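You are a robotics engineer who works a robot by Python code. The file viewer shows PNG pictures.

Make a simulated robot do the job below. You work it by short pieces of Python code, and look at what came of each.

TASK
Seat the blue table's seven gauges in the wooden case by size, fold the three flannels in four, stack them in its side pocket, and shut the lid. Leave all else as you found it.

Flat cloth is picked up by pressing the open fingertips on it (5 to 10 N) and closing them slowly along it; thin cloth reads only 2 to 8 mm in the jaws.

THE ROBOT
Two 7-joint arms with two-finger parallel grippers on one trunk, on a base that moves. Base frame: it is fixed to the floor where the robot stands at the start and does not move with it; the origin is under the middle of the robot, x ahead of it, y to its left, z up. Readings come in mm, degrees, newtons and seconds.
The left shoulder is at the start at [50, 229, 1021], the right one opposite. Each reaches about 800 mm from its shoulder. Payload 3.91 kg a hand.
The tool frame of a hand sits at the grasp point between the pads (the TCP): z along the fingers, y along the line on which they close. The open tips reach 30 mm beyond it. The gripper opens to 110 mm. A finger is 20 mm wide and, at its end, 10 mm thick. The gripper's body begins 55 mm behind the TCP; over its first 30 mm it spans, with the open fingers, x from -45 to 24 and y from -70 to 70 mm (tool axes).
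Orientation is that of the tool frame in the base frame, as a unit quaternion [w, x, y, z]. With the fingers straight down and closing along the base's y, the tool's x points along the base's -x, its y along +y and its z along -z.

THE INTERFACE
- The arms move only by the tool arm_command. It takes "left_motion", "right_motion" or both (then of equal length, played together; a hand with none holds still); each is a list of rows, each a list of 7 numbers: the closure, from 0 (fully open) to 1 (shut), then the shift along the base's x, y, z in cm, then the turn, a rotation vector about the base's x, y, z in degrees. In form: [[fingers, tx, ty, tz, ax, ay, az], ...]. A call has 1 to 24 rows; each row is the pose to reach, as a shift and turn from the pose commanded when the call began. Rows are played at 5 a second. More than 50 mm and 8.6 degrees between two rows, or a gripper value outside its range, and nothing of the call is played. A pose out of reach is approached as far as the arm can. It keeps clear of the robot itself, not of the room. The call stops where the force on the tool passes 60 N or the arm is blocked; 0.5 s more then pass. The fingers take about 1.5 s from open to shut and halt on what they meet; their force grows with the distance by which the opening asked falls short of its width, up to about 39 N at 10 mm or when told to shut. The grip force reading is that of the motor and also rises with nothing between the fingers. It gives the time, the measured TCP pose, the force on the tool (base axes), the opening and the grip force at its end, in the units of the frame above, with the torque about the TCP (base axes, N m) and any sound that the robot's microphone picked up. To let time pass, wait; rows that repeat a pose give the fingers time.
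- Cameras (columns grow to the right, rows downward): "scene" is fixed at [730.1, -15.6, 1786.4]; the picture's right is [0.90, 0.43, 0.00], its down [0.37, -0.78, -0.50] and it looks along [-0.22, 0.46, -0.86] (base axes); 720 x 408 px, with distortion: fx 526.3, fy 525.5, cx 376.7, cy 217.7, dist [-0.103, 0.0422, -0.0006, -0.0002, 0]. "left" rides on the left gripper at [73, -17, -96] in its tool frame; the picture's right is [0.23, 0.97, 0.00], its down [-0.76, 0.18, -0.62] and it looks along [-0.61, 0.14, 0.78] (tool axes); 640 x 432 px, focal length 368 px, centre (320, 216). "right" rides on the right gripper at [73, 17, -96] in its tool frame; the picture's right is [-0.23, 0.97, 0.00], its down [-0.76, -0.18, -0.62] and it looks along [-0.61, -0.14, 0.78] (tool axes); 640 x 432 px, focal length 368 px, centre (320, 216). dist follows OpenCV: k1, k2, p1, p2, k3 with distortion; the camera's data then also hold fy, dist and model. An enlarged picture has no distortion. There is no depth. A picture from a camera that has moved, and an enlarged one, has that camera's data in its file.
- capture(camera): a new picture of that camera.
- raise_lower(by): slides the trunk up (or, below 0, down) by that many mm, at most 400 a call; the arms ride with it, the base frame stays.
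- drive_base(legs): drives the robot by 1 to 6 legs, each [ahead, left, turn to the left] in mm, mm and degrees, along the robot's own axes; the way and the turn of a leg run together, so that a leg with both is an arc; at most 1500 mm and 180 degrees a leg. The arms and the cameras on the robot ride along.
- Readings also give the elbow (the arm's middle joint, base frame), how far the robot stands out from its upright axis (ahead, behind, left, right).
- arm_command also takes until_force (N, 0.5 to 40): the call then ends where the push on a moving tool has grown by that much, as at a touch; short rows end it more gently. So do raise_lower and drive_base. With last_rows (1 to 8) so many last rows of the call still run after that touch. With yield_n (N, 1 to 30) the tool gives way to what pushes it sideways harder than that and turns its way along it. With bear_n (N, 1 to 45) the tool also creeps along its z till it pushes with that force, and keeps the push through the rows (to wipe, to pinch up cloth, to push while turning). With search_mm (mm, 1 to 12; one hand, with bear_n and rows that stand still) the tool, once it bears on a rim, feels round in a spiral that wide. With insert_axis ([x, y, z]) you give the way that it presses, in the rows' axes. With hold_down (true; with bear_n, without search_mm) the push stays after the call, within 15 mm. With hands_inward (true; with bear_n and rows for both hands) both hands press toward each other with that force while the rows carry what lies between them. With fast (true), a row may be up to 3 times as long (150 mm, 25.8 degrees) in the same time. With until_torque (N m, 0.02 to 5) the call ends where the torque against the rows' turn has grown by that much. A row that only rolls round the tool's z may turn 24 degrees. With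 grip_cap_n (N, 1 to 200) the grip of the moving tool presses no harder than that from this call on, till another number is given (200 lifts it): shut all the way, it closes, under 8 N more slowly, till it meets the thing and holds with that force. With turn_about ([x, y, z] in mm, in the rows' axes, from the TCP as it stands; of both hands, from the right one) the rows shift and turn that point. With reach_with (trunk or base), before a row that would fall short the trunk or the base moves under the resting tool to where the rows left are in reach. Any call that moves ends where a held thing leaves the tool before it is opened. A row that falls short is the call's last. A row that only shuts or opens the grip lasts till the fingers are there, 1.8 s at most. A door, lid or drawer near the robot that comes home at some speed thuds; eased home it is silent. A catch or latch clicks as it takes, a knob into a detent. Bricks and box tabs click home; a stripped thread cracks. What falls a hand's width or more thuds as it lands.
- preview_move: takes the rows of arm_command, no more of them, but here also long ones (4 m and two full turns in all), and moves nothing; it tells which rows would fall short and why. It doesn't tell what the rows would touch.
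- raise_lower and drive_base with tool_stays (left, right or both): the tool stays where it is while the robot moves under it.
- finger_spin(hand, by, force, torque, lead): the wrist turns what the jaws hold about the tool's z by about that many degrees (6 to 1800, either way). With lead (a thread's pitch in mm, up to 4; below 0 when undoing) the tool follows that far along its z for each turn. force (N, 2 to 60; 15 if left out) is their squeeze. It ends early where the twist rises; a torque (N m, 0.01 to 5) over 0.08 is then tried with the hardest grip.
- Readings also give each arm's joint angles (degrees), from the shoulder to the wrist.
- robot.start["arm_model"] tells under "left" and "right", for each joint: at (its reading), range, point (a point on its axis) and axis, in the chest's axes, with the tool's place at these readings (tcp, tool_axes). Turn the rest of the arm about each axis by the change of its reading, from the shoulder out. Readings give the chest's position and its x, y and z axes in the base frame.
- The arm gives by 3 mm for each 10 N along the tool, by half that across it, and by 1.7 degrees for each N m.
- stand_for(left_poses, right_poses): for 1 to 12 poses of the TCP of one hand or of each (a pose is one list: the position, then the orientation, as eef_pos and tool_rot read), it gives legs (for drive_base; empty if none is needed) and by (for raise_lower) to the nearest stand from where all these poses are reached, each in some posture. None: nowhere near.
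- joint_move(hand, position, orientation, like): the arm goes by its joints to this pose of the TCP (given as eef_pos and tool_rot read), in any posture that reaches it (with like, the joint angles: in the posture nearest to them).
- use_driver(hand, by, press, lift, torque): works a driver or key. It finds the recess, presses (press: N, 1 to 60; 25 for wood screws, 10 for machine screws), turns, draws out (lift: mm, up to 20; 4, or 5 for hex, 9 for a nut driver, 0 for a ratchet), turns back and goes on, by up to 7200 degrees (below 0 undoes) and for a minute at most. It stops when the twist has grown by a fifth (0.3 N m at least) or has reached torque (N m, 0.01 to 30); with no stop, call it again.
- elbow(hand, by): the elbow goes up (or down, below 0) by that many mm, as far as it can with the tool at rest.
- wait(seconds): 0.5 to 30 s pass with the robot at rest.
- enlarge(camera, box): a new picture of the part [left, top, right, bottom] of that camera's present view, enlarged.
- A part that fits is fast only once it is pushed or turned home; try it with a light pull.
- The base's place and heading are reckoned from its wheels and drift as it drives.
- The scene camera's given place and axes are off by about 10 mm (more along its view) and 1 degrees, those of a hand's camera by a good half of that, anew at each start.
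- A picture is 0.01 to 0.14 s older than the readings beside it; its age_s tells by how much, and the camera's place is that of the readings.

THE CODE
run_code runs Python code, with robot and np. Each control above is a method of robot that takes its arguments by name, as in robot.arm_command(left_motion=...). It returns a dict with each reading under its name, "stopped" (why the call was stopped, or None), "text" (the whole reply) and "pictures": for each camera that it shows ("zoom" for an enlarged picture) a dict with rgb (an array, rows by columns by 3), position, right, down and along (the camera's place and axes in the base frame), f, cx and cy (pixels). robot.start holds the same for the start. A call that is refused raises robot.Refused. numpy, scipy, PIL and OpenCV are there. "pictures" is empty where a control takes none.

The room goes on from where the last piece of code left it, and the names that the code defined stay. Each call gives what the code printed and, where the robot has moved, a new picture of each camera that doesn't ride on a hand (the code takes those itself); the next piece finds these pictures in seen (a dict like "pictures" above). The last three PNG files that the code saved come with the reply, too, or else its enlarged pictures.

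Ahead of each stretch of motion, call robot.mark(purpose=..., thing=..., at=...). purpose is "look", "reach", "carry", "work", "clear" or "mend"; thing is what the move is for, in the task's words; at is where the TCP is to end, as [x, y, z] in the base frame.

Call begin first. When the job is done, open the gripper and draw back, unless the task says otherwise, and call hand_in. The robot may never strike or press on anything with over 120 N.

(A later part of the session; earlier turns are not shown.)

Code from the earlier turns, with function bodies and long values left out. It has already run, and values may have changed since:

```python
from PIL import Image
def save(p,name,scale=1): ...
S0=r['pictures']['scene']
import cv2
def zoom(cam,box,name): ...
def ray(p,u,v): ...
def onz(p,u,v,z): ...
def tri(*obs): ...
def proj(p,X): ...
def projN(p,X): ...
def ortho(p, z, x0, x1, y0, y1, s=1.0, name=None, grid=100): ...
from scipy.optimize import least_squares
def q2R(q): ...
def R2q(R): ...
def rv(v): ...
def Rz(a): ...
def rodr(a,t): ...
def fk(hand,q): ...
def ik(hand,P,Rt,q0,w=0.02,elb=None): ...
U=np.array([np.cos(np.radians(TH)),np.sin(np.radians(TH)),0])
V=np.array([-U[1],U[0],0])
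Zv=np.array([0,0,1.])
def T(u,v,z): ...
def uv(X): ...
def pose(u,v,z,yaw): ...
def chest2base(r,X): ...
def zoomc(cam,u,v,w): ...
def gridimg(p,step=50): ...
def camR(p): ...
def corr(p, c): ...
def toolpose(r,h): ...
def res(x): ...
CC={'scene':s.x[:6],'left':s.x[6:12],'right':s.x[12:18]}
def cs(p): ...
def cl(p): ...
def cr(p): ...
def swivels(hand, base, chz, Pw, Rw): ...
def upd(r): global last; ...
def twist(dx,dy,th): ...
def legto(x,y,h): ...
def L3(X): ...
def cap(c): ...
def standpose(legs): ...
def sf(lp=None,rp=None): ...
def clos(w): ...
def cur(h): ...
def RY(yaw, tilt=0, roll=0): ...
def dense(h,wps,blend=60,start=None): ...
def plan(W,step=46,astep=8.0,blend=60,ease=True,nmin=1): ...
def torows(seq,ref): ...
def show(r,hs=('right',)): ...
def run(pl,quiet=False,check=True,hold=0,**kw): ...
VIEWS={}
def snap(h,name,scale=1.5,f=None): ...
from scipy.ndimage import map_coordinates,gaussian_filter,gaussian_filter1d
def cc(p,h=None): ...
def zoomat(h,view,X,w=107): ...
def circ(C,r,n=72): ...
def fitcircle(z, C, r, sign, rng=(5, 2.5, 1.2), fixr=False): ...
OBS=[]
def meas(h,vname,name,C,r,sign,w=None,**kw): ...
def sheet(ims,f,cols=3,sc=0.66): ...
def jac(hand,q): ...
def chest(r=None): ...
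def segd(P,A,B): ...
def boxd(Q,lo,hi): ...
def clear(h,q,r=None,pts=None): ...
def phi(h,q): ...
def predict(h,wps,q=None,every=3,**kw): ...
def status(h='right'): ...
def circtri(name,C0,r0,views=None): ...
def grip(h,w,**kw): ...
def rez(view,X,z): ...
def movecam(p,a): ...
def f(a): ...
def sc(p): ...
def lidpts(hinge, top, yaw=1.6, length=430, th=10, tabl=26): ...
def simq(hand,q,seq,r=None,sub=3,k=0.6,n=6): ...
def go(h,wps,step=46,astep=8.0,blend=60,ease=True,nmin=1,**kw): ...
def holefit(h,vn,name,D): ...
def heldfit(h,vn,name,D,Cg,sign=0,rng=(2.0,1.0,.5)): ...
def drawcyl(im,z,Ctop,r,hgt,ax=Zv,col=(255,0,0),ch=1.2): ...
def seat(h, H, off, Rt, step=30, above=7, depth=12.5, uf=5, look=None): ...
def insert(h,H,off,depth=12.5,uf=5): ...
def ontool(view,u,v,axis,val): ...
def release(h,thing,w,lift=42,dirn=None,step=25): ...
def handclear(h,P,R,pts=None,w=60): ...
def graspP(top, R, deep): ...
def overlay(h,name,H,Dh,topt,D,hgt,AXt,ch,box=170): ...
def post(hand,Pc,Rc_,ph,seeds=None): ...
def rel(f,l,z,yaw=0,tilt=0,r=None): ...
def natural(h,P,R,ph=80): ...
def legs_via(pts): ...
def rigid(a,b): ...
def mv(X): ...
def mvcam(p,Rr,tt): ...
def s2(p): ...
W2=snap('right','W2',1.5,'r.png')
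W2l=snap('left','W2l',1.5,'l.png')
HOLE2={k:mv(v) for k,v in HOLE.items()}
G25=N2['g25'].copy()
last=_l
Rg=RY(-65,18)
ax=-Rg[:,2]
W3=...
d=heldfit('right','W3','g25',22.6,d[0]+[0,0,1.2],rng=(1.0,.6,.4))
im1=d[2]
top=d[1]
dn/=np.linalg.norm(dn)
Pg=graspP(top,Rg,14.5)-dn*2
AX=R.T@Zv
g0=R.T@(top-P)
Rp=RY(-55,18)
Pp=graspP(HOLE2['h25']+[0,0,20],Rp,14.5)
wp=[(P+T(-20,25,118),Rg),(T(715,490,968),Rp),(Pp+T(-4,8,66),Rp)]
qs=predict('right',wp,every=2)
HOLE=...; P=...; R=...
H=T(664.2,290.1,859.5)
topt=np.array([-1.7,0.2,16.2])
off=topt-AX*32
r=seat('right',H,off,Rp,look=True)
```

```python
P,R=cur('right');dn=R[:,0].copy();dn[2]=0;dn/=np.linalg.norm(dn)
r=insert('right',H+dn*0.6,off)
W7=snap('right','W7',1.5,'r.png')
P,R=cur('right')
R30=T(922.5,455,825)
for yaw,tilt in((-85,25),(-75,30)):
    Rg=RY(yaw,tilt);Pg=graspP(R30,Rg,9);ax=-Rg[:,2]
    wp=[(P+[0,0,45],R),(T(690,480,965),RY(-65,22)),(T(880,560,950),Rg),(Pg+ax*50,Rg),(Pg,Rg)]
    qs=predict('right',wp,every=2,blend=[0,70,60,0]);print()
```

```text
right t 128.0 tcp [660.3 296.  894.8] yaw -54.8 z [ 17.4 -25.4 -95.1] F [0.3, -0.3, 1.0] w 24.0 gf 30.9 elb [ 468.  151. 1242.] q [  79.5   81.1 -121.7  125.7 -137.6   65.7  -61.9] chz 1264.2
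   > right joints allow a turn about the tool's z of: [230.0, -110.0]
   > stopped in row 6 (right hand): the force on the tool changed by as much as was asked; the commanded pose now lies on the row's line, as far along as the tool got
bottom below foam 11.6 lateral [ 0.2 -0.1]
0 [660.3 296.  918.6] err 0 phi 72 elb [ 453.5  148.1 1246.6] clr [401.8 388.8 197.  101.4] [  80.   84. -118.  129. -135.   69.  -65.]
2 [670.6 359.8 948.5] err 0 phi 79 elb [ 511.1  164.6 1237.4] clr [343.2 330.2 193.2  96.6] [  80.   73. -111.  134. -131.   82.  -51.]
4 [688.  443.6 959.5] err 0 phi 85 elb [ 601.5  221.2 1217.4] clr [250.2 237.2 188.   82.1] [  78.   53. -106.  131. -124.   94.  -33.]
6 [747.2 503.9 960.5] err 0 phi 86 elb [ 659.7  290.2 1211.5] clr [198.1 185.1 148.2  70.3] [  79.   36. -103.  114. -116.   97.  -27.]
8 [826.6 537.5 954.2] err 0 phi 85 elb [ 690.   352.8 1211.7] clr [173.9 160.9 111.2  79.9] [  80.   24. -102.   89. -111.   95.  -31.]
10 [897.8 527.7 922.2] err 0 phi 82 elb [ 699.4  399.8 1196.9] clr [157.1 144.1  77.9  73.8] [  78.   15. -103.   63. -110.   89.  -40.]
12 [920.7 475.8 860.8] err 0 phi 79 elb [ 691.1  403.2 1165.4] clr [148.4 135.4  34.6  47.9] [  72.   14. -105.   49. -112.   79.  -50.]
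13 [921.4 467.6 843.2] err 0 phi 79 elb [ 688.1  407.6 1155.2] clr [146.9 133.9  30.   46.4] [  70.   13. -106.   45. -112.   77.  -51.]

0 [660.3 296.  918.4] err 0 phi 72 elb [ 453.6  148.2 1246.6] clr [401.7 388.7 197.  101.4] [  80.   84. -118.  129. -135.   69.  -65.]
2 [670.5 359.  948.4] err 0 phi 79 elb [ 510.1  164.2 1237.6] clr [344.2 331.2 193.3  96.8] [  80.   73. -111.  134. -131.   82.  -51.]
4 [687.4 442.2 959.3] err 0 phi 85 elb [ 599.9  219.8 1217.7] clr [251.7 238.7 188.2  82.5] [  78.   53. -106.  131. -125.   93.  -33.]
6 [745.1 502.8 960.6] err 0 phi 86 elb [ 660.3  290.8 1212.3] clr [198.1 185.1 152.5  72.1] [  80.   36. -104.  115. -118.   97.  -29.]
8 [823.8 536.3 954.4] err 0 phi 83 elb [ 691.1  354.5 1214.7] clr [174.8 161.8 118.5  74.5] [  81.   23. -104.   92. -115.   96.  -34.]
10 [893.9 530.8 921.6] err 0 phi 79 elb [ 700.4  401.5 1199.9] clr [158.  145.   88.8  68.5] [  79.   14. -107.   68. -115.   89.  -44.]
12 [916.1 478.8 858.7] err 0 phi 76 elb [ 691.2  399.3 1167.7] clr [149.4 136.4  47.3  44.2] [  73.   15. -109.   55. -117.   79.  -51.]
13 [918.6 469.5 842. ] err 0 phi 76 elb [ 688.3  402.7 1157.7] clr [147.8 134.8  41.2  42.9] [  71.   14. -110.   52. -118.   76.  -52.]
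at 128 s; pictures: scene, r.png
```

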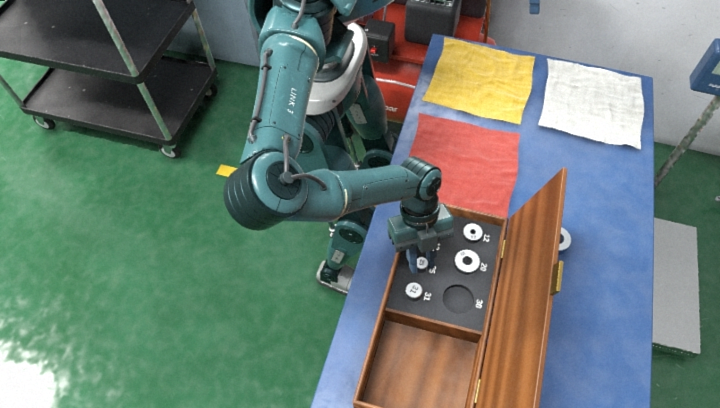

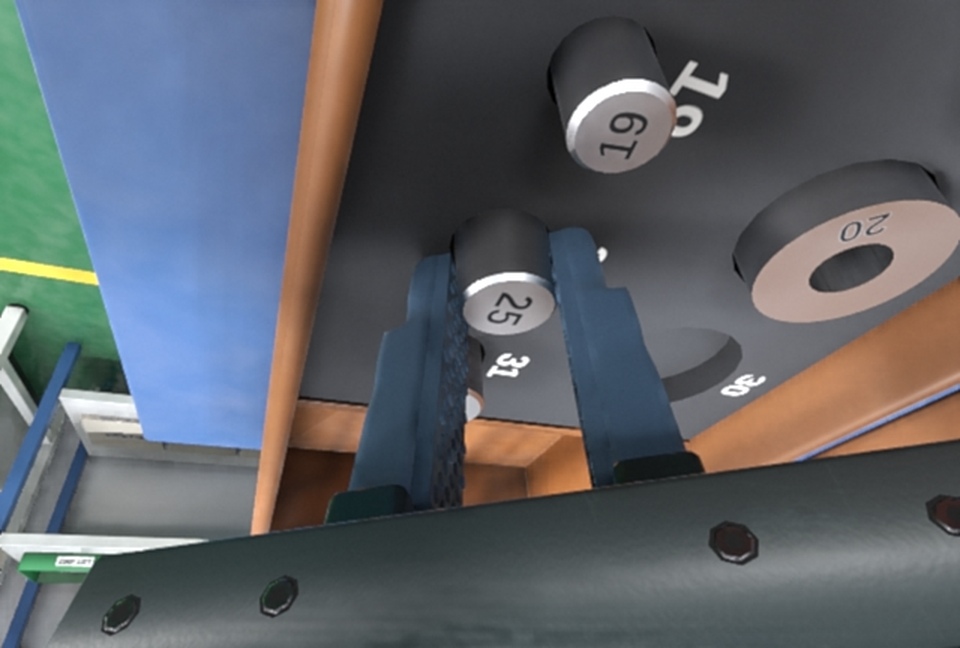

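```python
r=release('right','gauge 25',33)
Rg=RY(-75,30);Pg=graspP(R30,Rg,8);ax=-Rg[:,2]
robot.mark(purpose='reach',thing='ring gauge 30',at=L3(Pg))
wp=[(T(690,480,965),RY(-65,22),60),(T(875,560,950),Rg,84),(Pg+ax*48,Rg)]
r=go('right',wp,blend=[70,60]);status()
W8=snap('right','W8',1.5,'r.png')
d=heldfit('right','W8','r30',58.8,R30,rng=(6,2,.8));print(uv(d[1]))
b=meas('right','W8','r30b',d[0],15,1,rng=(2,1,.5))
sheet([d[2],b[2]],'a.png',2,1)
```

```text
right t 132.2 tcp [912.8 493.3 883.7] yaw -75.2 z [ 12.4 -47.8 -87. ] F [0.7, -0.5, 0.5] w 85.2 gf 0.0 elb [ 694.7  395.5 1180.2] q [  75.1   15.2 -107.7   59.8 -116.8   82.4  -49.3] chz 1264.2
   > right joints allow a turn about the tool's z of: [240.0, -120.0]
phi 78 clr [152.3 139.3  56.2  51.9]
W8 r30 [918.4 454.6 825. ] d=58.74 n 80
   in tool [-4.8 -4.3 70.2] by size [-4.6 -4.3 69.9]
[918.3 454.9 825.2]
W8 r30b [918.3 454.6 825. ] d=29.99 n 90
at 132 s; pictures: scene, r.png, a.png
```

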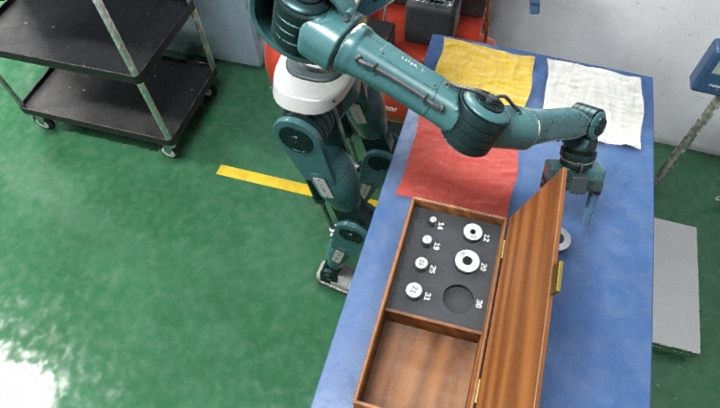

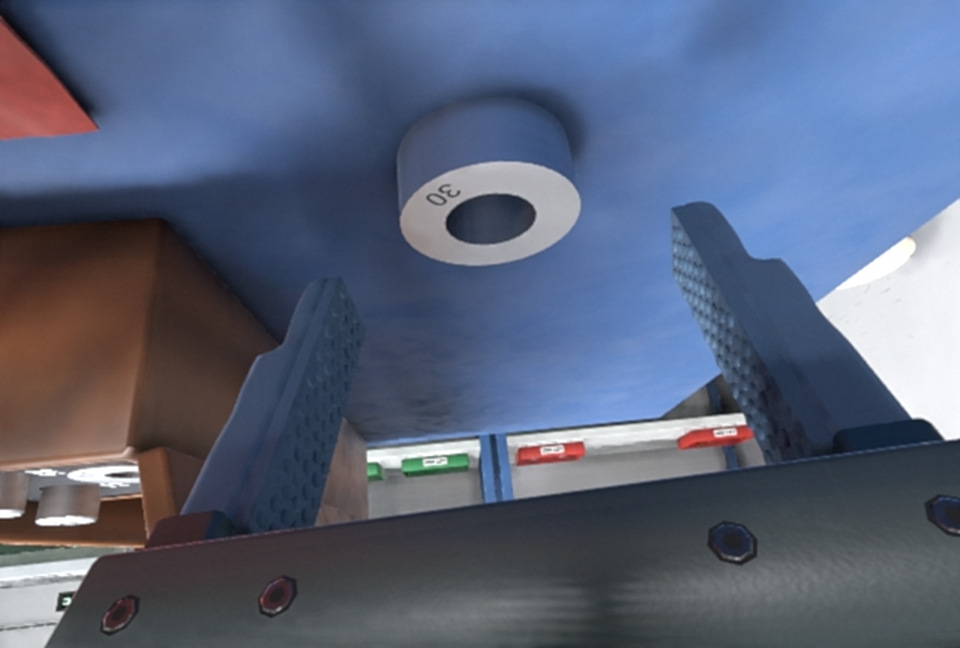

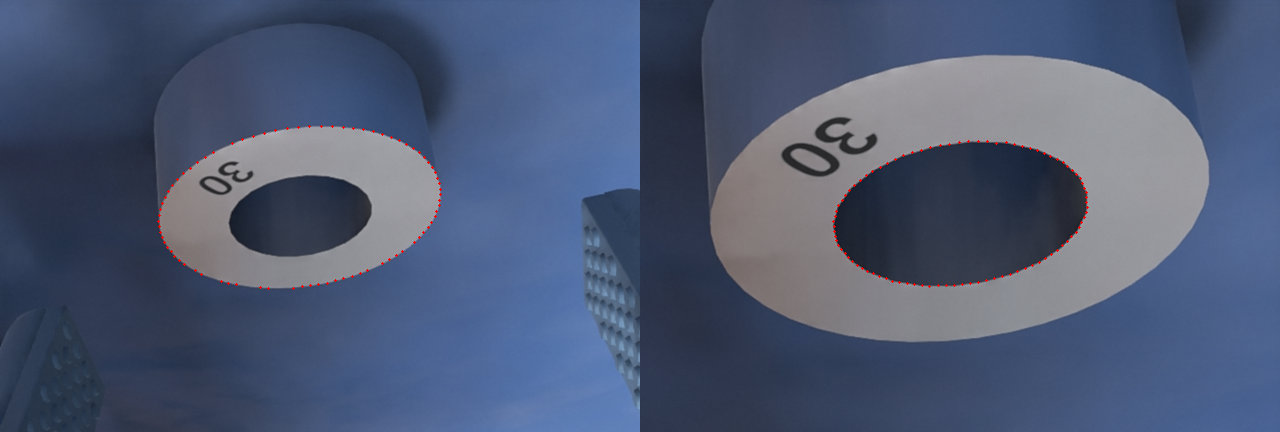

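```python
top=d[1];dn=ax.copy();dn[2]=0;dn/=np.linalg.norm(dn)
Pg=graspP(top,Rg,8.5)-dn*3.5
r=go('right',[(Pg,Rg,74)],step=24);status()
r=grip('right',46)
W9=snap('right','W9');P,R=cur('right');AX=R.T@Zv;g0=R.T@(top-P);print(g0)
assert 55<r['right_grip_width']<60
Rp=RY(-15,30);Pp=graspP(HOLE2['h30']+T(0,-2,14),Rp,8.5)
robot.mark(purpose='carry',thing='ring gauge 30',at=L3(Pp))
wp=[(P+T(-12,45,60),Rg),(T(850,555,965),Rg),(T(705,500,975),RY(-45,30)),(Pp+T(-18,5,72),Rp)]
qs=predict('right',wp,every=2,blend=[25,50,70])
if min(clear('right',q).min() for q in qs)>25:
    r=go('right',wp,blend=[25,50,70],step=40);status()
    W10=snap('right','W10',1.5,'r.png');P,R=cur('right');print('axis',uv(R@AX)*100)
    HOLE['h30']=HOLE2['h30']+T(0,-2,2)
    a=holefit('right','W10','h30',60.8)
    d2=heldfit('right','W10','r30h',58.7,P+R@[g0[0],0,g0[2]],rng=(3,1,.5))
    sheet([a[2],d2[2]],'a.png',2,1)
```

```text
right t 133.5 tcp [915.  465.7 843.5] yaw -74.6 z [ 13.2 -48.4 -86.5] F [0.9, -0.2, 0.4] w 75.1 gf 0.1 elb [ 687.4  394.7 1159. ] q [  71.    15.2 -109.3   53.8 -118.6   76.7  -51.9] chz 1264.2
   > right joints allow a turn about the tool's z of: [240.0, -120.0]
phi 76 clr [149.1 136.1  39.1  37.8]
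right t 134.2 tcp [915.  465.7 843.4] yaw -74.6 z [ 13.2 -48.4 -86.5] F [1.2, -0.3, 0.4] w 57.6 gf 38.7 elb [ 687.4  394.7 1159. ] q [  71.    15.2 -109.3   53.8 -118.6   76.7  -51.8] chz 1264.2
   > left_mean force: [-0.01, -0.31, 0.19]
   > right_mean force: [0.95, -0.3, 0.4]
   > right joints allow a turn about the tool's z of: [240.0, -120.0]
[-0.6  0.3 21.4]
0 [911.2 480.1 862.6] err 0 phi 77 elb [ 690.7  393.6 1169.3] clr [150.6 137.6  48.5  41.7] [  73.   16. -109.   58. -118.   80.  -50.]
2 [881.6 528.6 928.3] err 0 phi 80 elb [ 699.1  390.1 1204.1] clr [161.6 148.6  91.5  61.7] [  80.   16. -107.   73. -115.   91.  -41.]
4 [818.1 542.  966.4] err 0 phi 80 elb [ 695.8  361.1 1231.6] clr [181.8 168.8 132.8  80. ] [  85.   22. -108.   95. -114.   96.  -33.]
6 [747.2 513.2 971.9] err 0 phi 77 elb [ 676.5  310.8 1248.8] clr [207.2 194.2 172.5  87.5] [  89.   32. -114.  119. -121.   94.  -33.]
8 [708.9 450.1 972. ] err 0 phi 74 elb [ 623.9  237.3 1262.5] clr [250.3 237.3 207.5  78.6] [  92.   48. -124.  135. -135.   87.  -44.]
10 [711.6 362.2 967.1] err 0 phi 73 elb [ 510.3  162.9 1261.9] clr [352.9 339.9 204.4  70.1] [  96.   73. -129.  136. -146.   72.  -72.]
12 [715.8 274.2 962.1] err 0 phi 75 elb [ 403.6  143.3 1252.7] clr [449.9 438.  207.   71.9] [  94.   94. -124.  128. -142.   54. -107.]
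13 [716.7 254.4 961. ] err 0 phi 74 elb [ 389.1  143.5 1253.5] clr [453.9 451.9 207.2  72.6] [  91.   96. -121.  125. -138.   49. -115.]
right t 137.7 tcp [717.4 254.2 961.1] yaw -15.5 z [ 48.3 -13.2 -86.6] F [0.7, -0.3, -2.5] w 57.6 gf 39.1 elb [ 389.9  143.6 1253. ] q [  90.6   96.4 -120.5  125.3 -138.3   49.5 -114.3] chz 1263.5
   > right joints allow a turn about the tool's z of: [290.0, -60.0]
phi 74 clr [453.4 451.4 206.6  72.1]
axis [  0.1  -0.4 100. ]
W10 h30 [752.5 246.9 859.5] d=60.66 n 63
   by size [752. 247. 860.]
W10 r30h [728.5 251.4 942.9] d=59.19 n 56
   in tool [-0.8  0.3 21.5] by size [ 0.1  0.4 20.2]
at 138 s; pictures: scene, r.png, a.png
```

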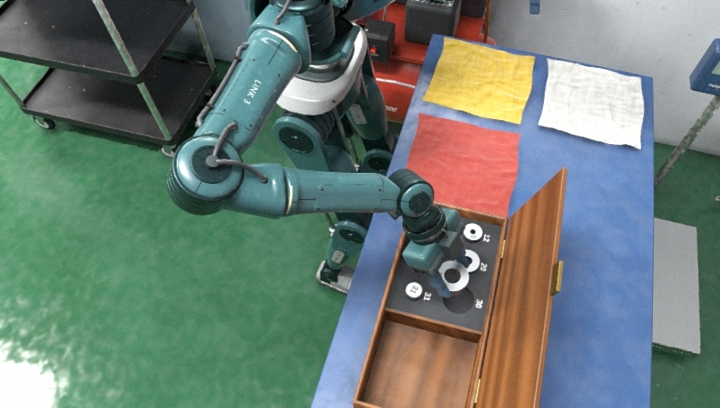

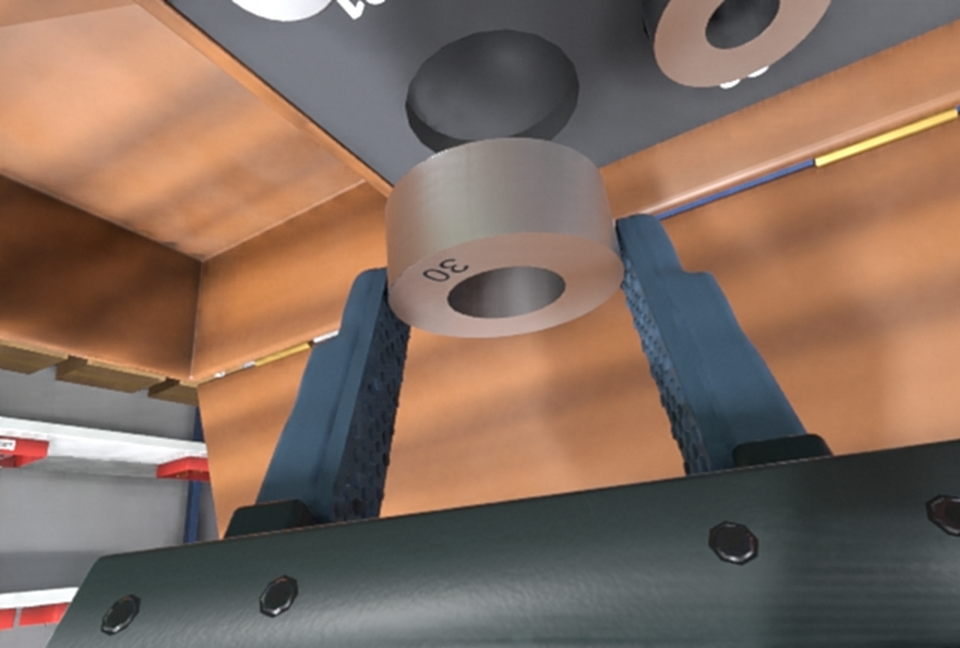

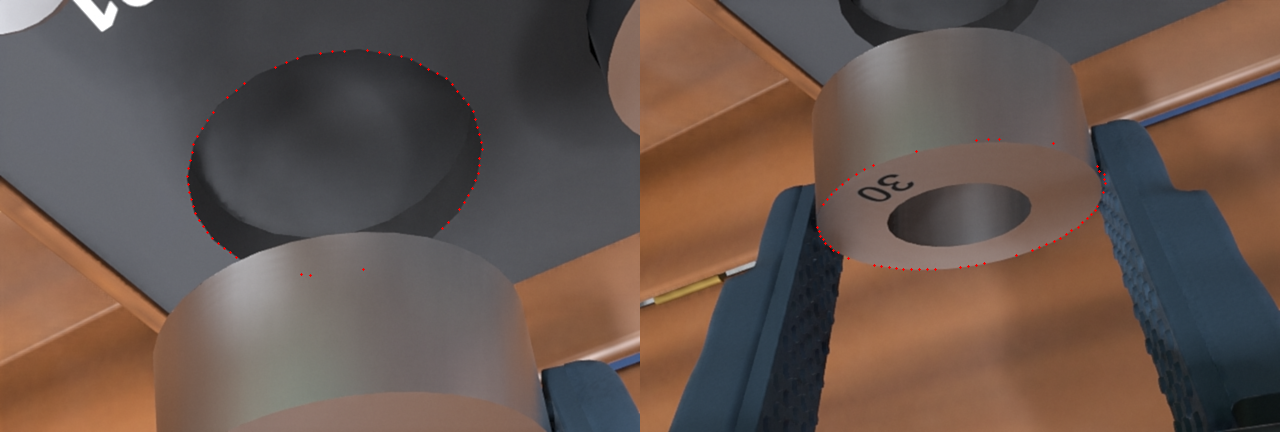

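```python
d2=heldfit('right','W10','r30hb',30.05,d2[0],sign=1,rng=(2,1,.5))
topt=W10['R'].T@(d2[1]-W10['P']);print(topt)
if np.linalg.norm(topt-g0)>2: topt=g0
topt=(topt+g0)/2
H=T(752.2,247.0,859.8);off=topt-AX*24
r=seat('right',H,off,Rp,look=True)
overlay('right','W11',H,60.8,topt,58.7,24,AX,0,box=250)
```

```text
W10 r30hb [728.6 250.9 942.9] d=30.06 n 82
   in tool [-1.  -0.2 21.6] by size [-0.8 -0.2 21.3]
[-0.8 -0.2 21.3]
residual [-0.2  0.5 -6.3]
phi 66 clr [413.6 400.6 169.3  35.3]
px/mm 6.277718104383879
at 139 s; pictures: scene, b.png
```

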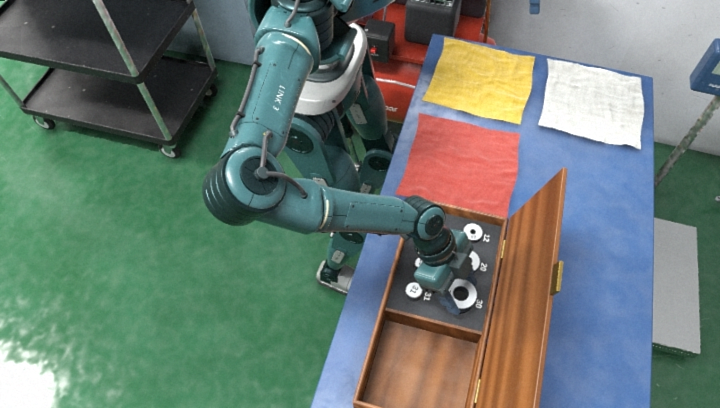

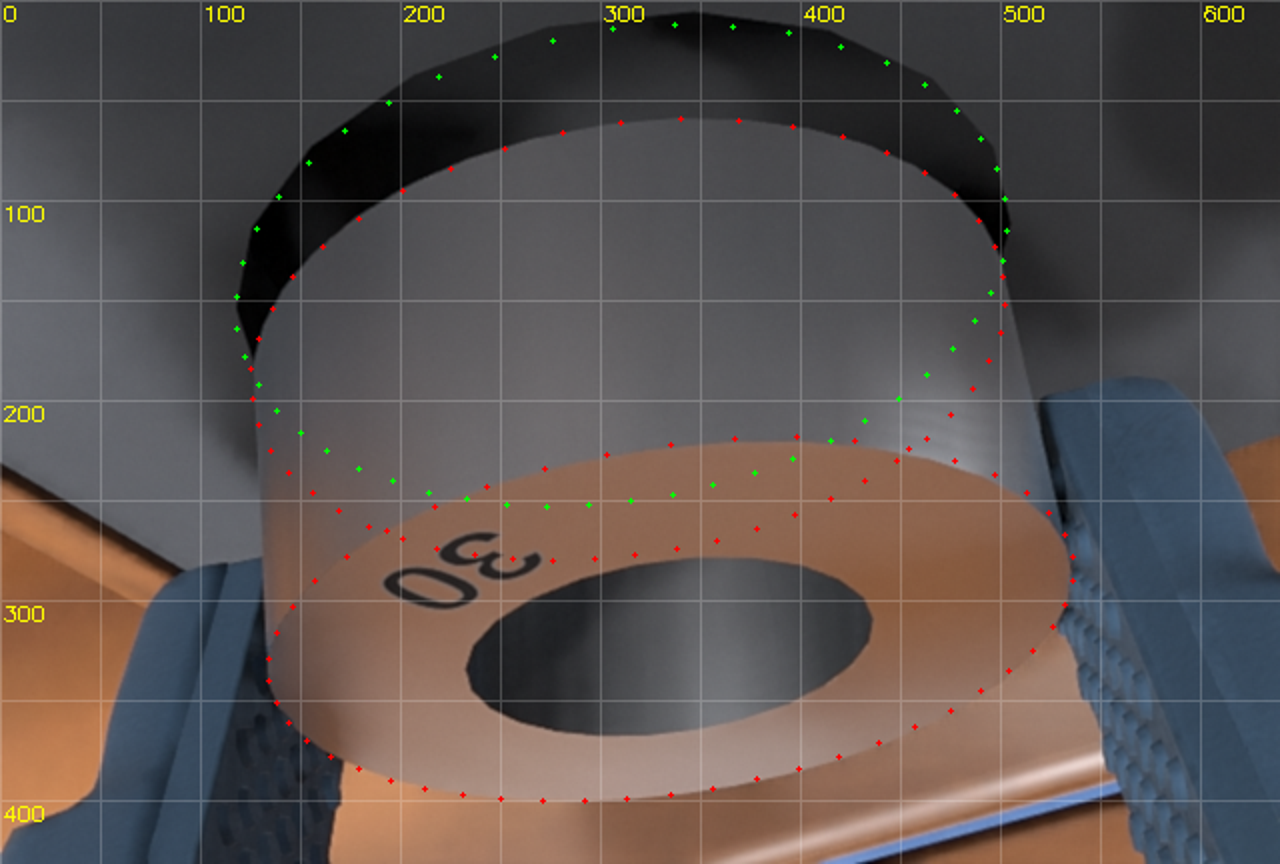

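```python
W11=VIEWS['W11'];P,R=cur('right');dn=R[:,0].copy();dn[2]=0;dn/=np.linalg.norm(dn)
z=zoomat('right',W11,H+dn*8,230);p=cc(z);g=gaussian_filter(z['rgb'].astype(float).mean(2),1.2)
a0=np.arctan2(dn[1],dn[0]);a=a0+np.radians(np.linspace(-88,80,70));rs=30.4+np.linspace(-2,2.5,61)
X=H+dn*0.8+rs[None,:,None]*np.stack([np.cos(a),np.sin(a),0*a],1)[:,None,:]
u,v=projN(p,X);I=map_coordinates(g,[v-.5,u-.5],order=1,mode='nearest');k=np.gradient(I,axis=1).argmax(1)
pts=np.stack([u[np.arange(70),k],v[np.arange(70),k]],1)
im=np.ascontiguousarray(z['rgb'].astype(np.uint8))
for uu,vv in pts: cv2.circle(im,(int(uu),int(vv)),1,(255,0,0),-1)
Image.fromarray(im).save('a.png')
for zz in(857.5,858.5,859.8):
    E=np.array([onz(p,uu,vv,zz) for uu,vv in pts])
    s=least_squares(lambda x:np.linalg.norm(E[:,:2]-x[:2],axis=1)-x[2],[H[0],H[1],30.3],loss='soft_l1',f_scale=.2);print(zz,uv(np.r_[s.x[:2],0]),'%.2f'%(2*s.x[2]))
OBS.append(('W11','h30',z,pts));C,dd,e=circtri('h30',H,30.3,['W10','W11']);print(uv(C),dd,e)
print('ring bottom',uv(P+R@off))
```

```text
857.5 [753.9 246.5   0. ] 61.40
858.5 [752.6 247.    0. ] 60.73
859.8 [750.9 247.6   0. ] 59.85
[757.3 245.2 854.7] 62.829308183724955 0.17004558909660106
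ring bottom [752.4 246.5 866.1]
at 139 s; pictures: a.png
```

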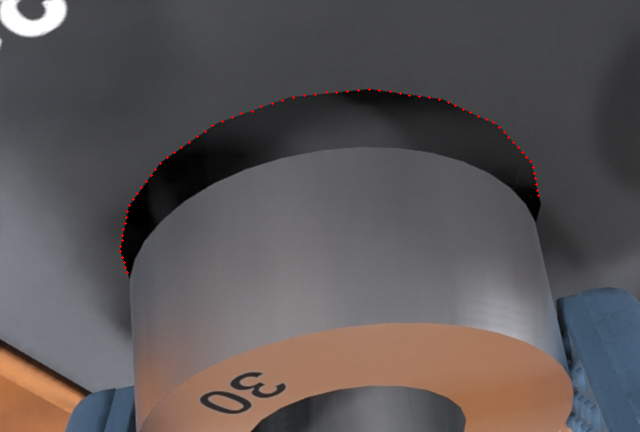

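```python
H=T(752.0,247.2,859.0)
r=insert('right',H,off)
W12=snap('right','W12',1.5,'r.png')
```

```text
right t 140.3 tcp [740.4 250.4 892.7] yaw -14.4 z [ 48.9 -12.2 -86.3] F [0.3, -0.8, -0.9] w 57.6 gf 39.4 elb [ 451.3  147.  1245.9] q [  82.5   84.5 -124.8  113.5 -149.4   39.1 -100.3] chz 1263.4
   > right joints allow a turn about the tool's z of: [270.0, -70.0]
   > stopped in row 6 (right hand): the force on the tool changed by as much as was asked; the commanded pose now lies on the row's line, as far along as the tool got
bottom below foam 8.4 lateral [-0.5  0.6]
at 140 s; pictures: scene, r.png
```

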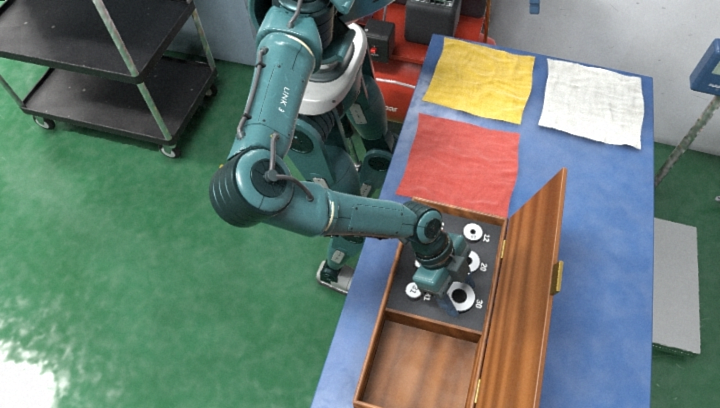

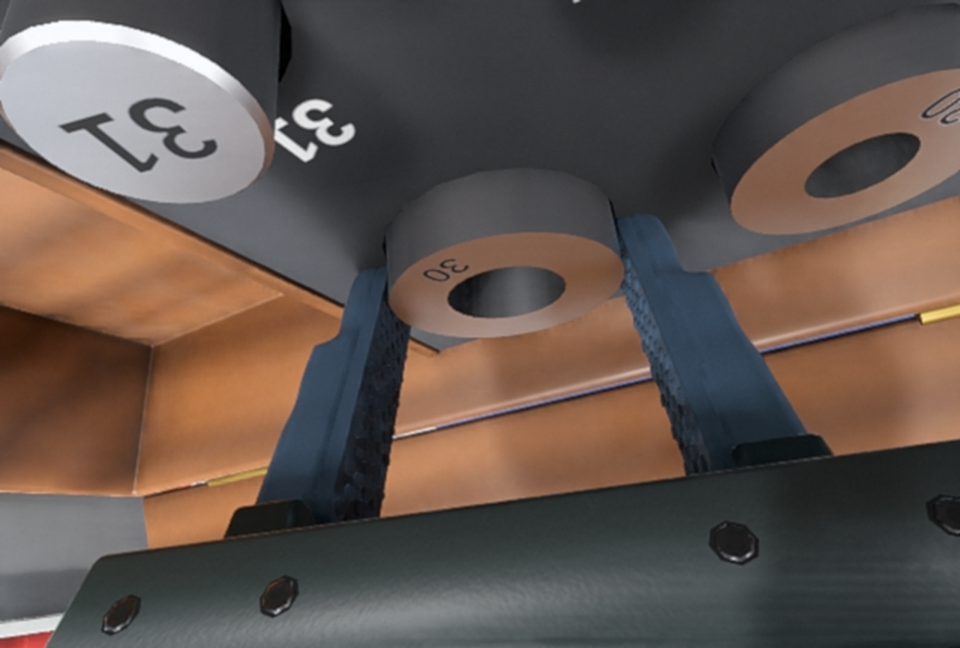

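```python
r=release('right','ring gauge 30',65,dirn=T(-22,6,48))
W13=snap('right','W13',1.5,'r.png')
d=heldfit('right','W13','r30s',30.05,H+[0,0,12],sign=1,rng=(4,1,.5));print(uv(d[1]))
ZT=800
def orthoT(p,z,u0,u1,v0,v1,s=2.0,grid=50):
    H_=int((u1-u0)*s);W_=int((v1-v0)*s)
    us=u1-(np.arange(H_)+.5)/s;vs=v1-(np.arange(W_)+.5)/s
    X=us[:,None,None]*U+vs[None,:,None]*V+Zv*z
    a,b=projN(p,X)
    im=np.ascontiguousarray(cv2.remap(p['rgb'].astype(np.uint8),(a-.5).astype(np.float32),(b-.5).astype(np.float32),cv2.INTER_CUBIC))
    if grid:
        ov=im.copy()
        for x in range(int(np.ceil(u0/grid)*grid),int(u1),grid): cv2.line(ov,(0,int((u1-x)*s)),(W_,int((u1-x)*s)),(255,255,255),1)
        for y in range(int(np.ceil(v0/grid)*grid),int(v1),grid): cv2.line(ov,(int((v1-y)*s),0),(int((v1-y)*s),H_),(255,255,255),1)
        im=cv2.addWeighted(im,0.78,ov,0.22,0)
        for x in range(int(np.ceil(u0/grid)*grid),int(u1),grid): cv2.putText(im,str(x),(2,int((u1-x)*s)-2),0,0.45,(0,255,0),1)
        for y in range(int(np.ceil(v0/grid)*grid),int(v1),grid): cv2.putText(im,str(y),(int((v1-y)*s)+2,12),0,0.45,(0,255,0),1)
    return im
def scene_ortho(u0,u1,v0,v1,z=802,s=2.0,f=None):
    p=s2(S0);pts=np.array([proj(p,T(a,b,zz)) for a in(u0,u1) for b in(v0,v1) for zz in(z,)])
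    l_,t_=np.maximum(pts.min(0)-6,0);r_,b_=np.minimum(pts.max(0)+6,[720,408])
    zp=robot.enlarge(camera='scene',box=[int(l_),int(t_),int(r_),int(b_)])['pictures']['zoom']
    im=orthoT(s2(zp),z,u0,u1,v0,v1,s)
    if f: Image.fromarray(im).save(f)
    return im,zp
im,zp=scene_ortho(500,1150,420,1080,s=1.7,f='a.png')
print('red far-right corner',uv(onz(cc(W2),431/1.5,41/1.5,803)),uv(onz(cc(W3),396/1.5,201/1.5,805)),uv(onz(cc(W8),98/1.5,129/1.5,803)))
print('white far-right',uv(onz(cc(W2),827/1.5,273/1.5,803)))
for nm,px in(('white NR',(218,16)),('white NL',(609,98)),('white FL',(514,329)),('white FR',(256,290)),('yellow FL',(621,48)),('table BL',(523,345))): print(nm,uv(onz(cc(W2l),px[0]/1.5,px[1]/1.5,803)))
```

```text
W13 r30s [753.6 246.7 871. ] d=30.49 n 89
   in tool [ 3.5 -1.  78.8] by size [ 4.8 -0.7 75.8]
[751.1 247.6 872.9]
red far-right corner [814.8 482.8 803. ] [810.2 482.  805. ] [808.  481.5 803. ]
white far-right [1104.2  780.1  803. ]
white NR [836.1 759.1 803. ]
white NL [ 823.8 1008.5  803. ]
white FL [1074.4 1015.9  803. ]
white FR [1089.6  763.1  803. ]
yellow FL [ 792.  1002.5  803. ]
table BL [1097.1 1032.2  803. ]
at 142 s; pictures: scene, r.png, a.png
```

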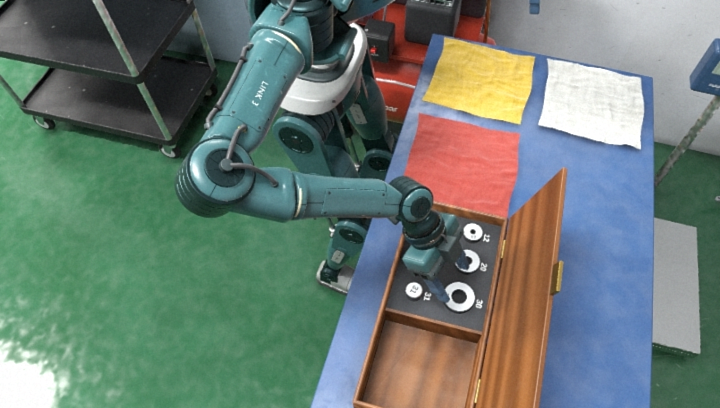

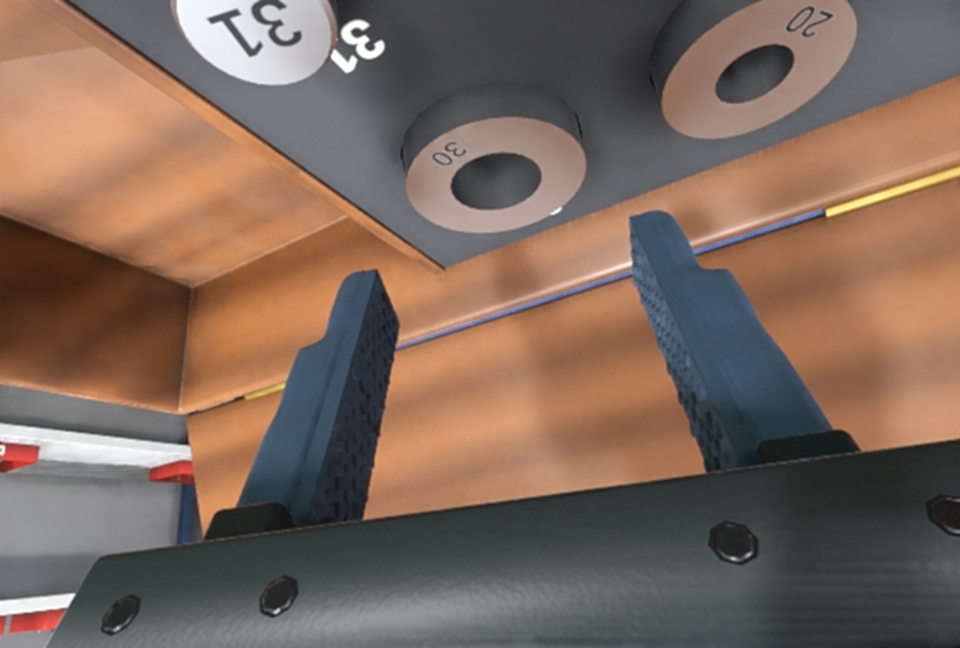

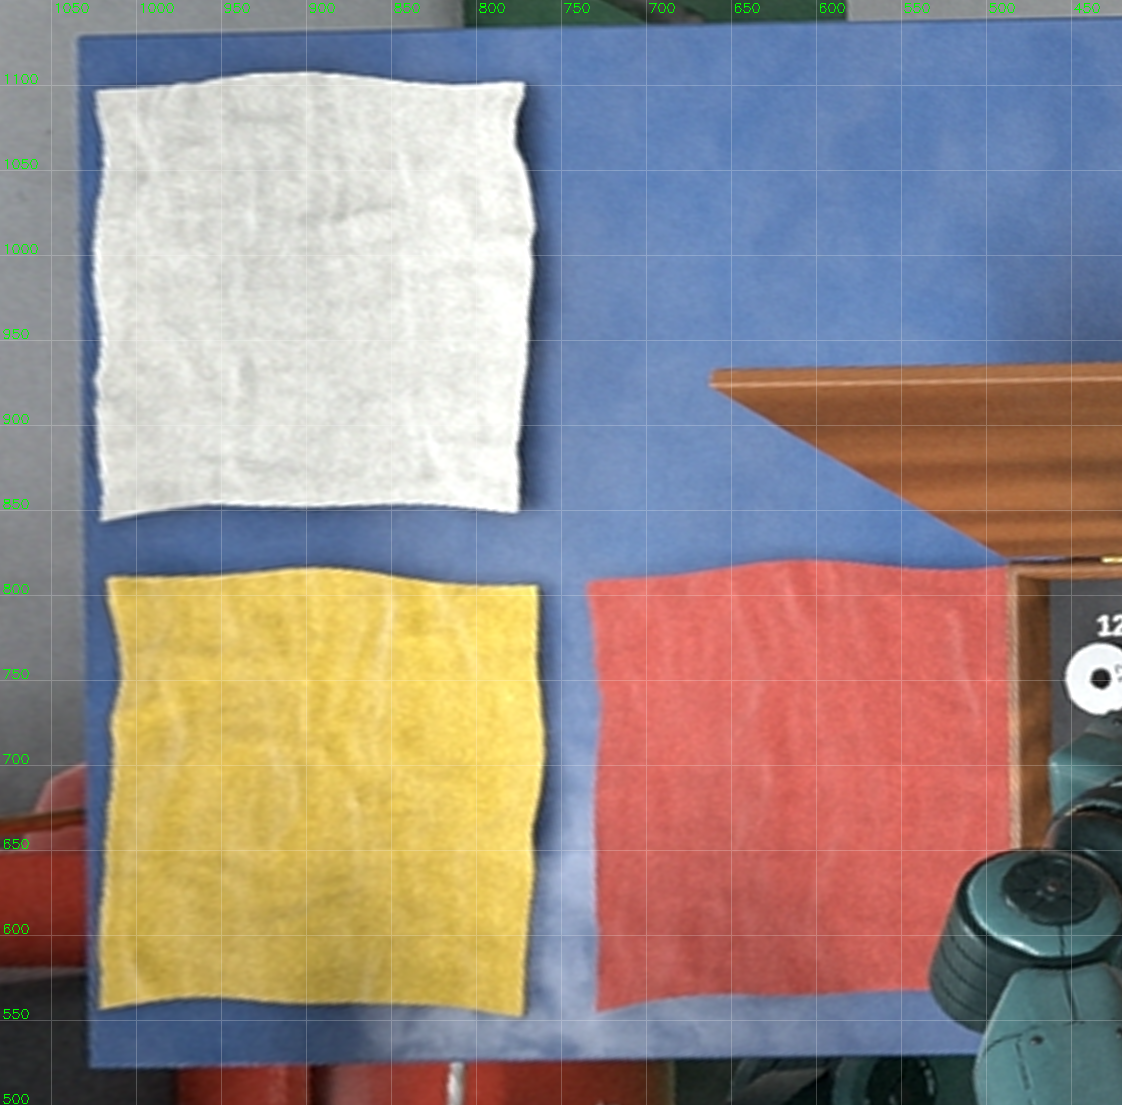

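```python
show(last,('right','left'))
WL=snap('left','WL')
P,R=cur('left');o_=[]
ZL=[]
for y in(-55.6,55.6):
    z=zoomat('left',WL,P+R@[0,y,27],107);ZL.append(z);im=gridimg(z)
    for x in(-10,10):
        u,v=proj(cc(z),P+R@[x,y,30]);cv2.circle(im,(int(u),int(v)),3,(255,0,0),-1)
    o_.append(im)
P,R=cur('right');w=last['right_grip_width'];ZR=[]
for y in(-w/2-.6,w/2+.6):
    z=zoomat('right',W13,P+R@[0,y,27],107);ZR.append(z);im=gridimg(z)
    for x in(-10,10):
        u,v=proj(cc(z),P+R@[x,y,30]);cv2.circle(im,(int(u),int(v)),3,(255,0,0),-1)
    o_.append(im)
sheet(o_,'a.png',2,1)
Image.fromarray(gridimg(WL)).resize((1280,864)).save('l.png')
```

```text
right t 141.8 tcp [718.3 257.  940.8] yaw -14.9 z [ 48.8 -12.8 -86.3] F [0.4, -0.4, 0.8] w 64.6 gf 0.0 elb [ 403.9  143.1 1254. ] q [  85.7   93.6 -120.2  123.4 -143.2   46.3 -109.3] chz 1263.5
left t 141.8 tcp [ 744.3  917.5 1080.2] yaw 0.8 z [ 21.    0.4 -97.8] F [0.7, -0.2, 0.0] w 110.0 gf 0.1 elb [ 553.6 1174.5 1301.8] q [ 105.    60.4 -106.5  126.3  -97.3   78.  -113.7] chz 1263.5
   > right joints allow a turn about the tool's z of: [280.0, -60.0]
at 142 s; pictures: a.png, l.png
```

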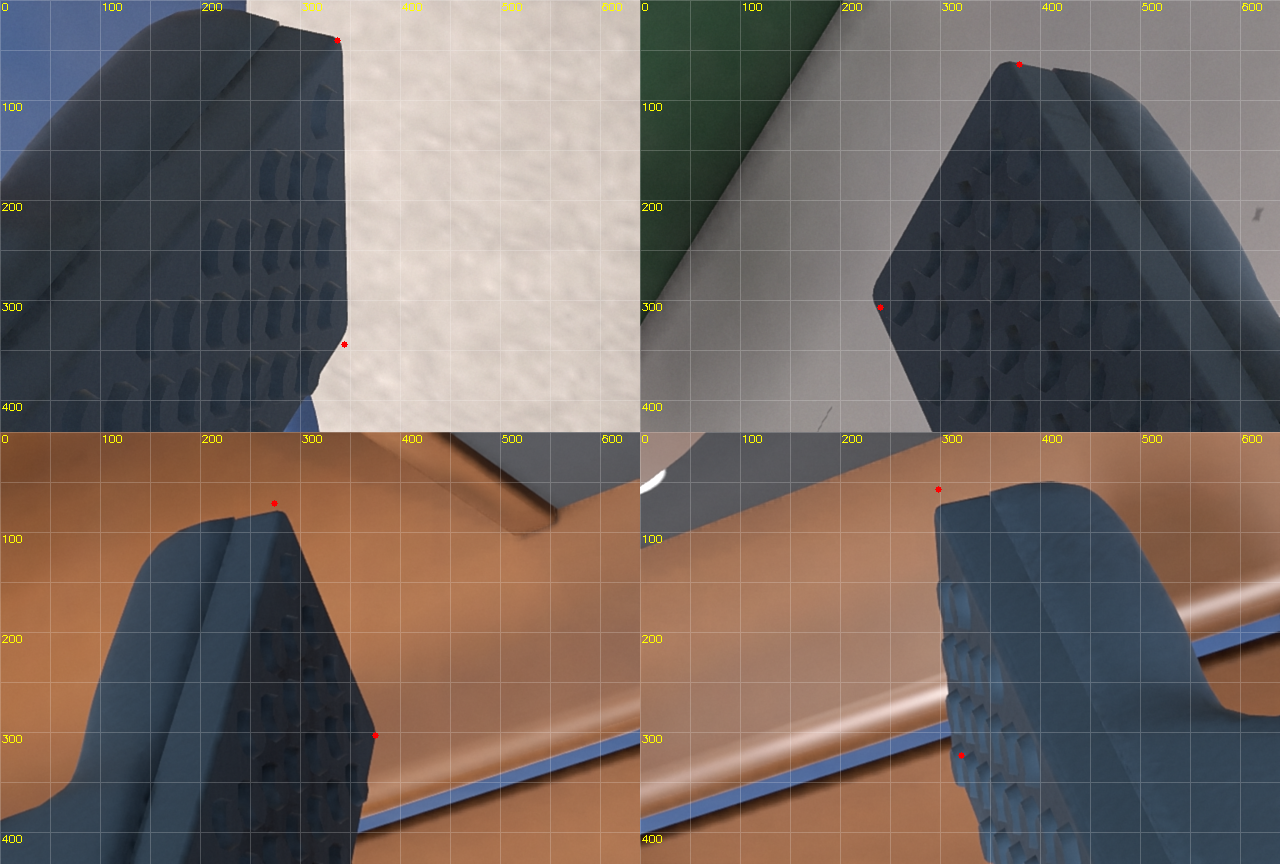

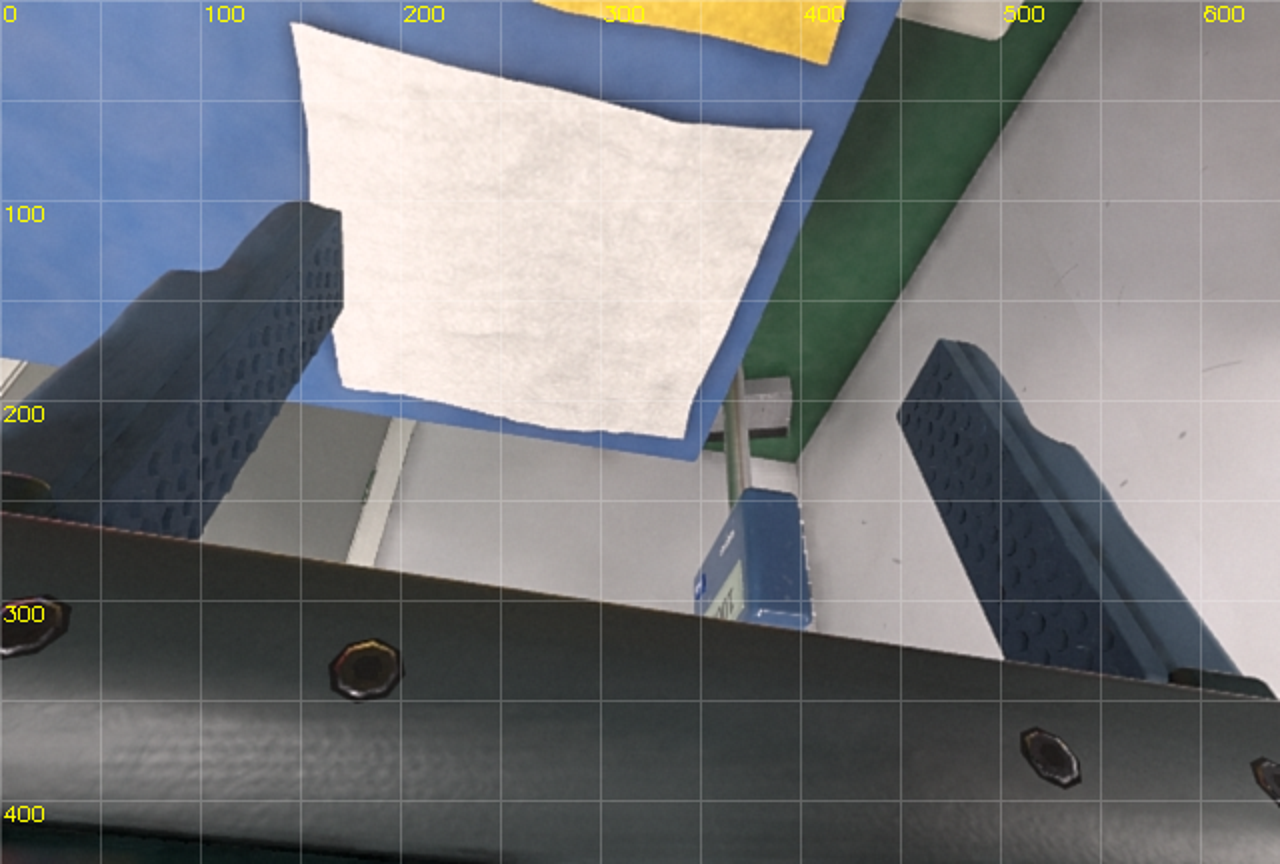

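```python
bolts=[ontool(W13,u/2,v/2,0,24.7) for u,v in((158,817),(368,795),(974,723),(1265,688))];print(bolts)
print([ontool(WL,u/2,v/2,0,24.7) for u,v in((22,625),(366,670),(1051,757),(1275,782))])
wr=W13['w']/2
fr=[ontool(ZR[0],284,79,2,30),ontool(ZR[0],376,303,2,30),ontool(ZR[1],295,73,2,30)];print(fr,wr)
P,R=cur('left')
dy=np.mean([abs(f[1])-wr for f in fr]);xn=np.mean([fr[0][0],fr[2][0]]);xf=fr[1][0]
near=[(ZL[0],[xn,-55-dy,30],(342,40),4),(ZL[0],[xf,-55-dy,30],(348,330),4),(ZL[1],[xn,55+dy,30],(364,60),4),(ZL[1],[xf,55+dy,30],(232,295),4)]
near+=[(WL,b,(u/2,v/2),1.5) for b,(u,v) in zip(bolts[1:3],((366,670),(1051,757)))]
corn=dict(NR=((146,11),(849,775)),NL=((406,65.5),(844,1021)),FL=((342,219),(1097,1024)),FR=((171,193),(1101,772)),yFL=((413.5,32),(810,1017)))
def f(x):
    c=x[:6];e=list(c/[4,4,4,.6,.6,.6])+list(x[6:9]/[5,5,3])+[x[9]/0.4]
    for p,t,px,s_ in near: e+=list((proj(corr(p,c),P+R@t)-px)/s_)
    for k,(px,(a,b)) in corn.items():
        X=Rz(x[9])@(T(a,b,802)-T(810,480,0))+T(810,480,0)+T(*x[6:9]);e+=list((proj(corr(WL,c),X)-px)/2.0)
    return np.array(e)
s=least_squares(f,np.r_[CC['left'],0,0,0,0]);np.set_printoptions(precision=2);print(CC['left'],s.x,s.cost);np.set_printoptions(precision=1);print(s.fun)
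CL_old=CC['left'].copy();CC['left']=s.x[:6].copy()
for k,(px,ab) in corn.items(): print(k,uv(onz(cc(WL),*px,802)),ab)
```

```text
[array([ 24.7, -43.8, -63. ]), array([ 24.7, -23.7, -63.3]), array([ 24.7,  24.5, -63.3]), array([ 24.7,  43.7, -63.3])]
[array([ 24.7, -44.8, -63.2]), array([ 24.7, -24.6, -63.2]), array([ 24.7,  24. , -63. ]), array([ 24.7,  43.4, -62.7])]
[array([  9.4, -32.5,  30. ]), array([ -9.9, -32.8,  30. ]), array([ 9. , 32.6, 30. ])] 32.3
[-1.23  0.21  6.2  -0.04 -0.39 -0.06] [ -0.21   0.18   6.2   -0.39  -0.68  -0.1   -7.92 -13.93   1.65   0.8 ] 15.787045261479918
[-0.1  0.   1.5 -0.7 -1.1 -0.2 -1.6 -2.8  0.5  2.  -1.5  0.4 -0.8  0.2  0.7  0.3  0.9 -0.4  1.3 -0.7 -0.9  0.3  1.3 -0.4 -0.8  0.8 -0.4  0.6  0.  -1.   0.5
  0.2]
NR [839.2 758.5 802. ] (849, 775)
NL [ 827.3 1008.9  802. ] (844, 1021)
FL [1080.5 1014.8  802. ] (1097, 1024)
FR [1095.4  761.   802. ] (1101, 772)
yFL [ 795.2 1002.4  802. ] (810, 1017)
at 142 s; pictures: none, as the robot has not moved
```

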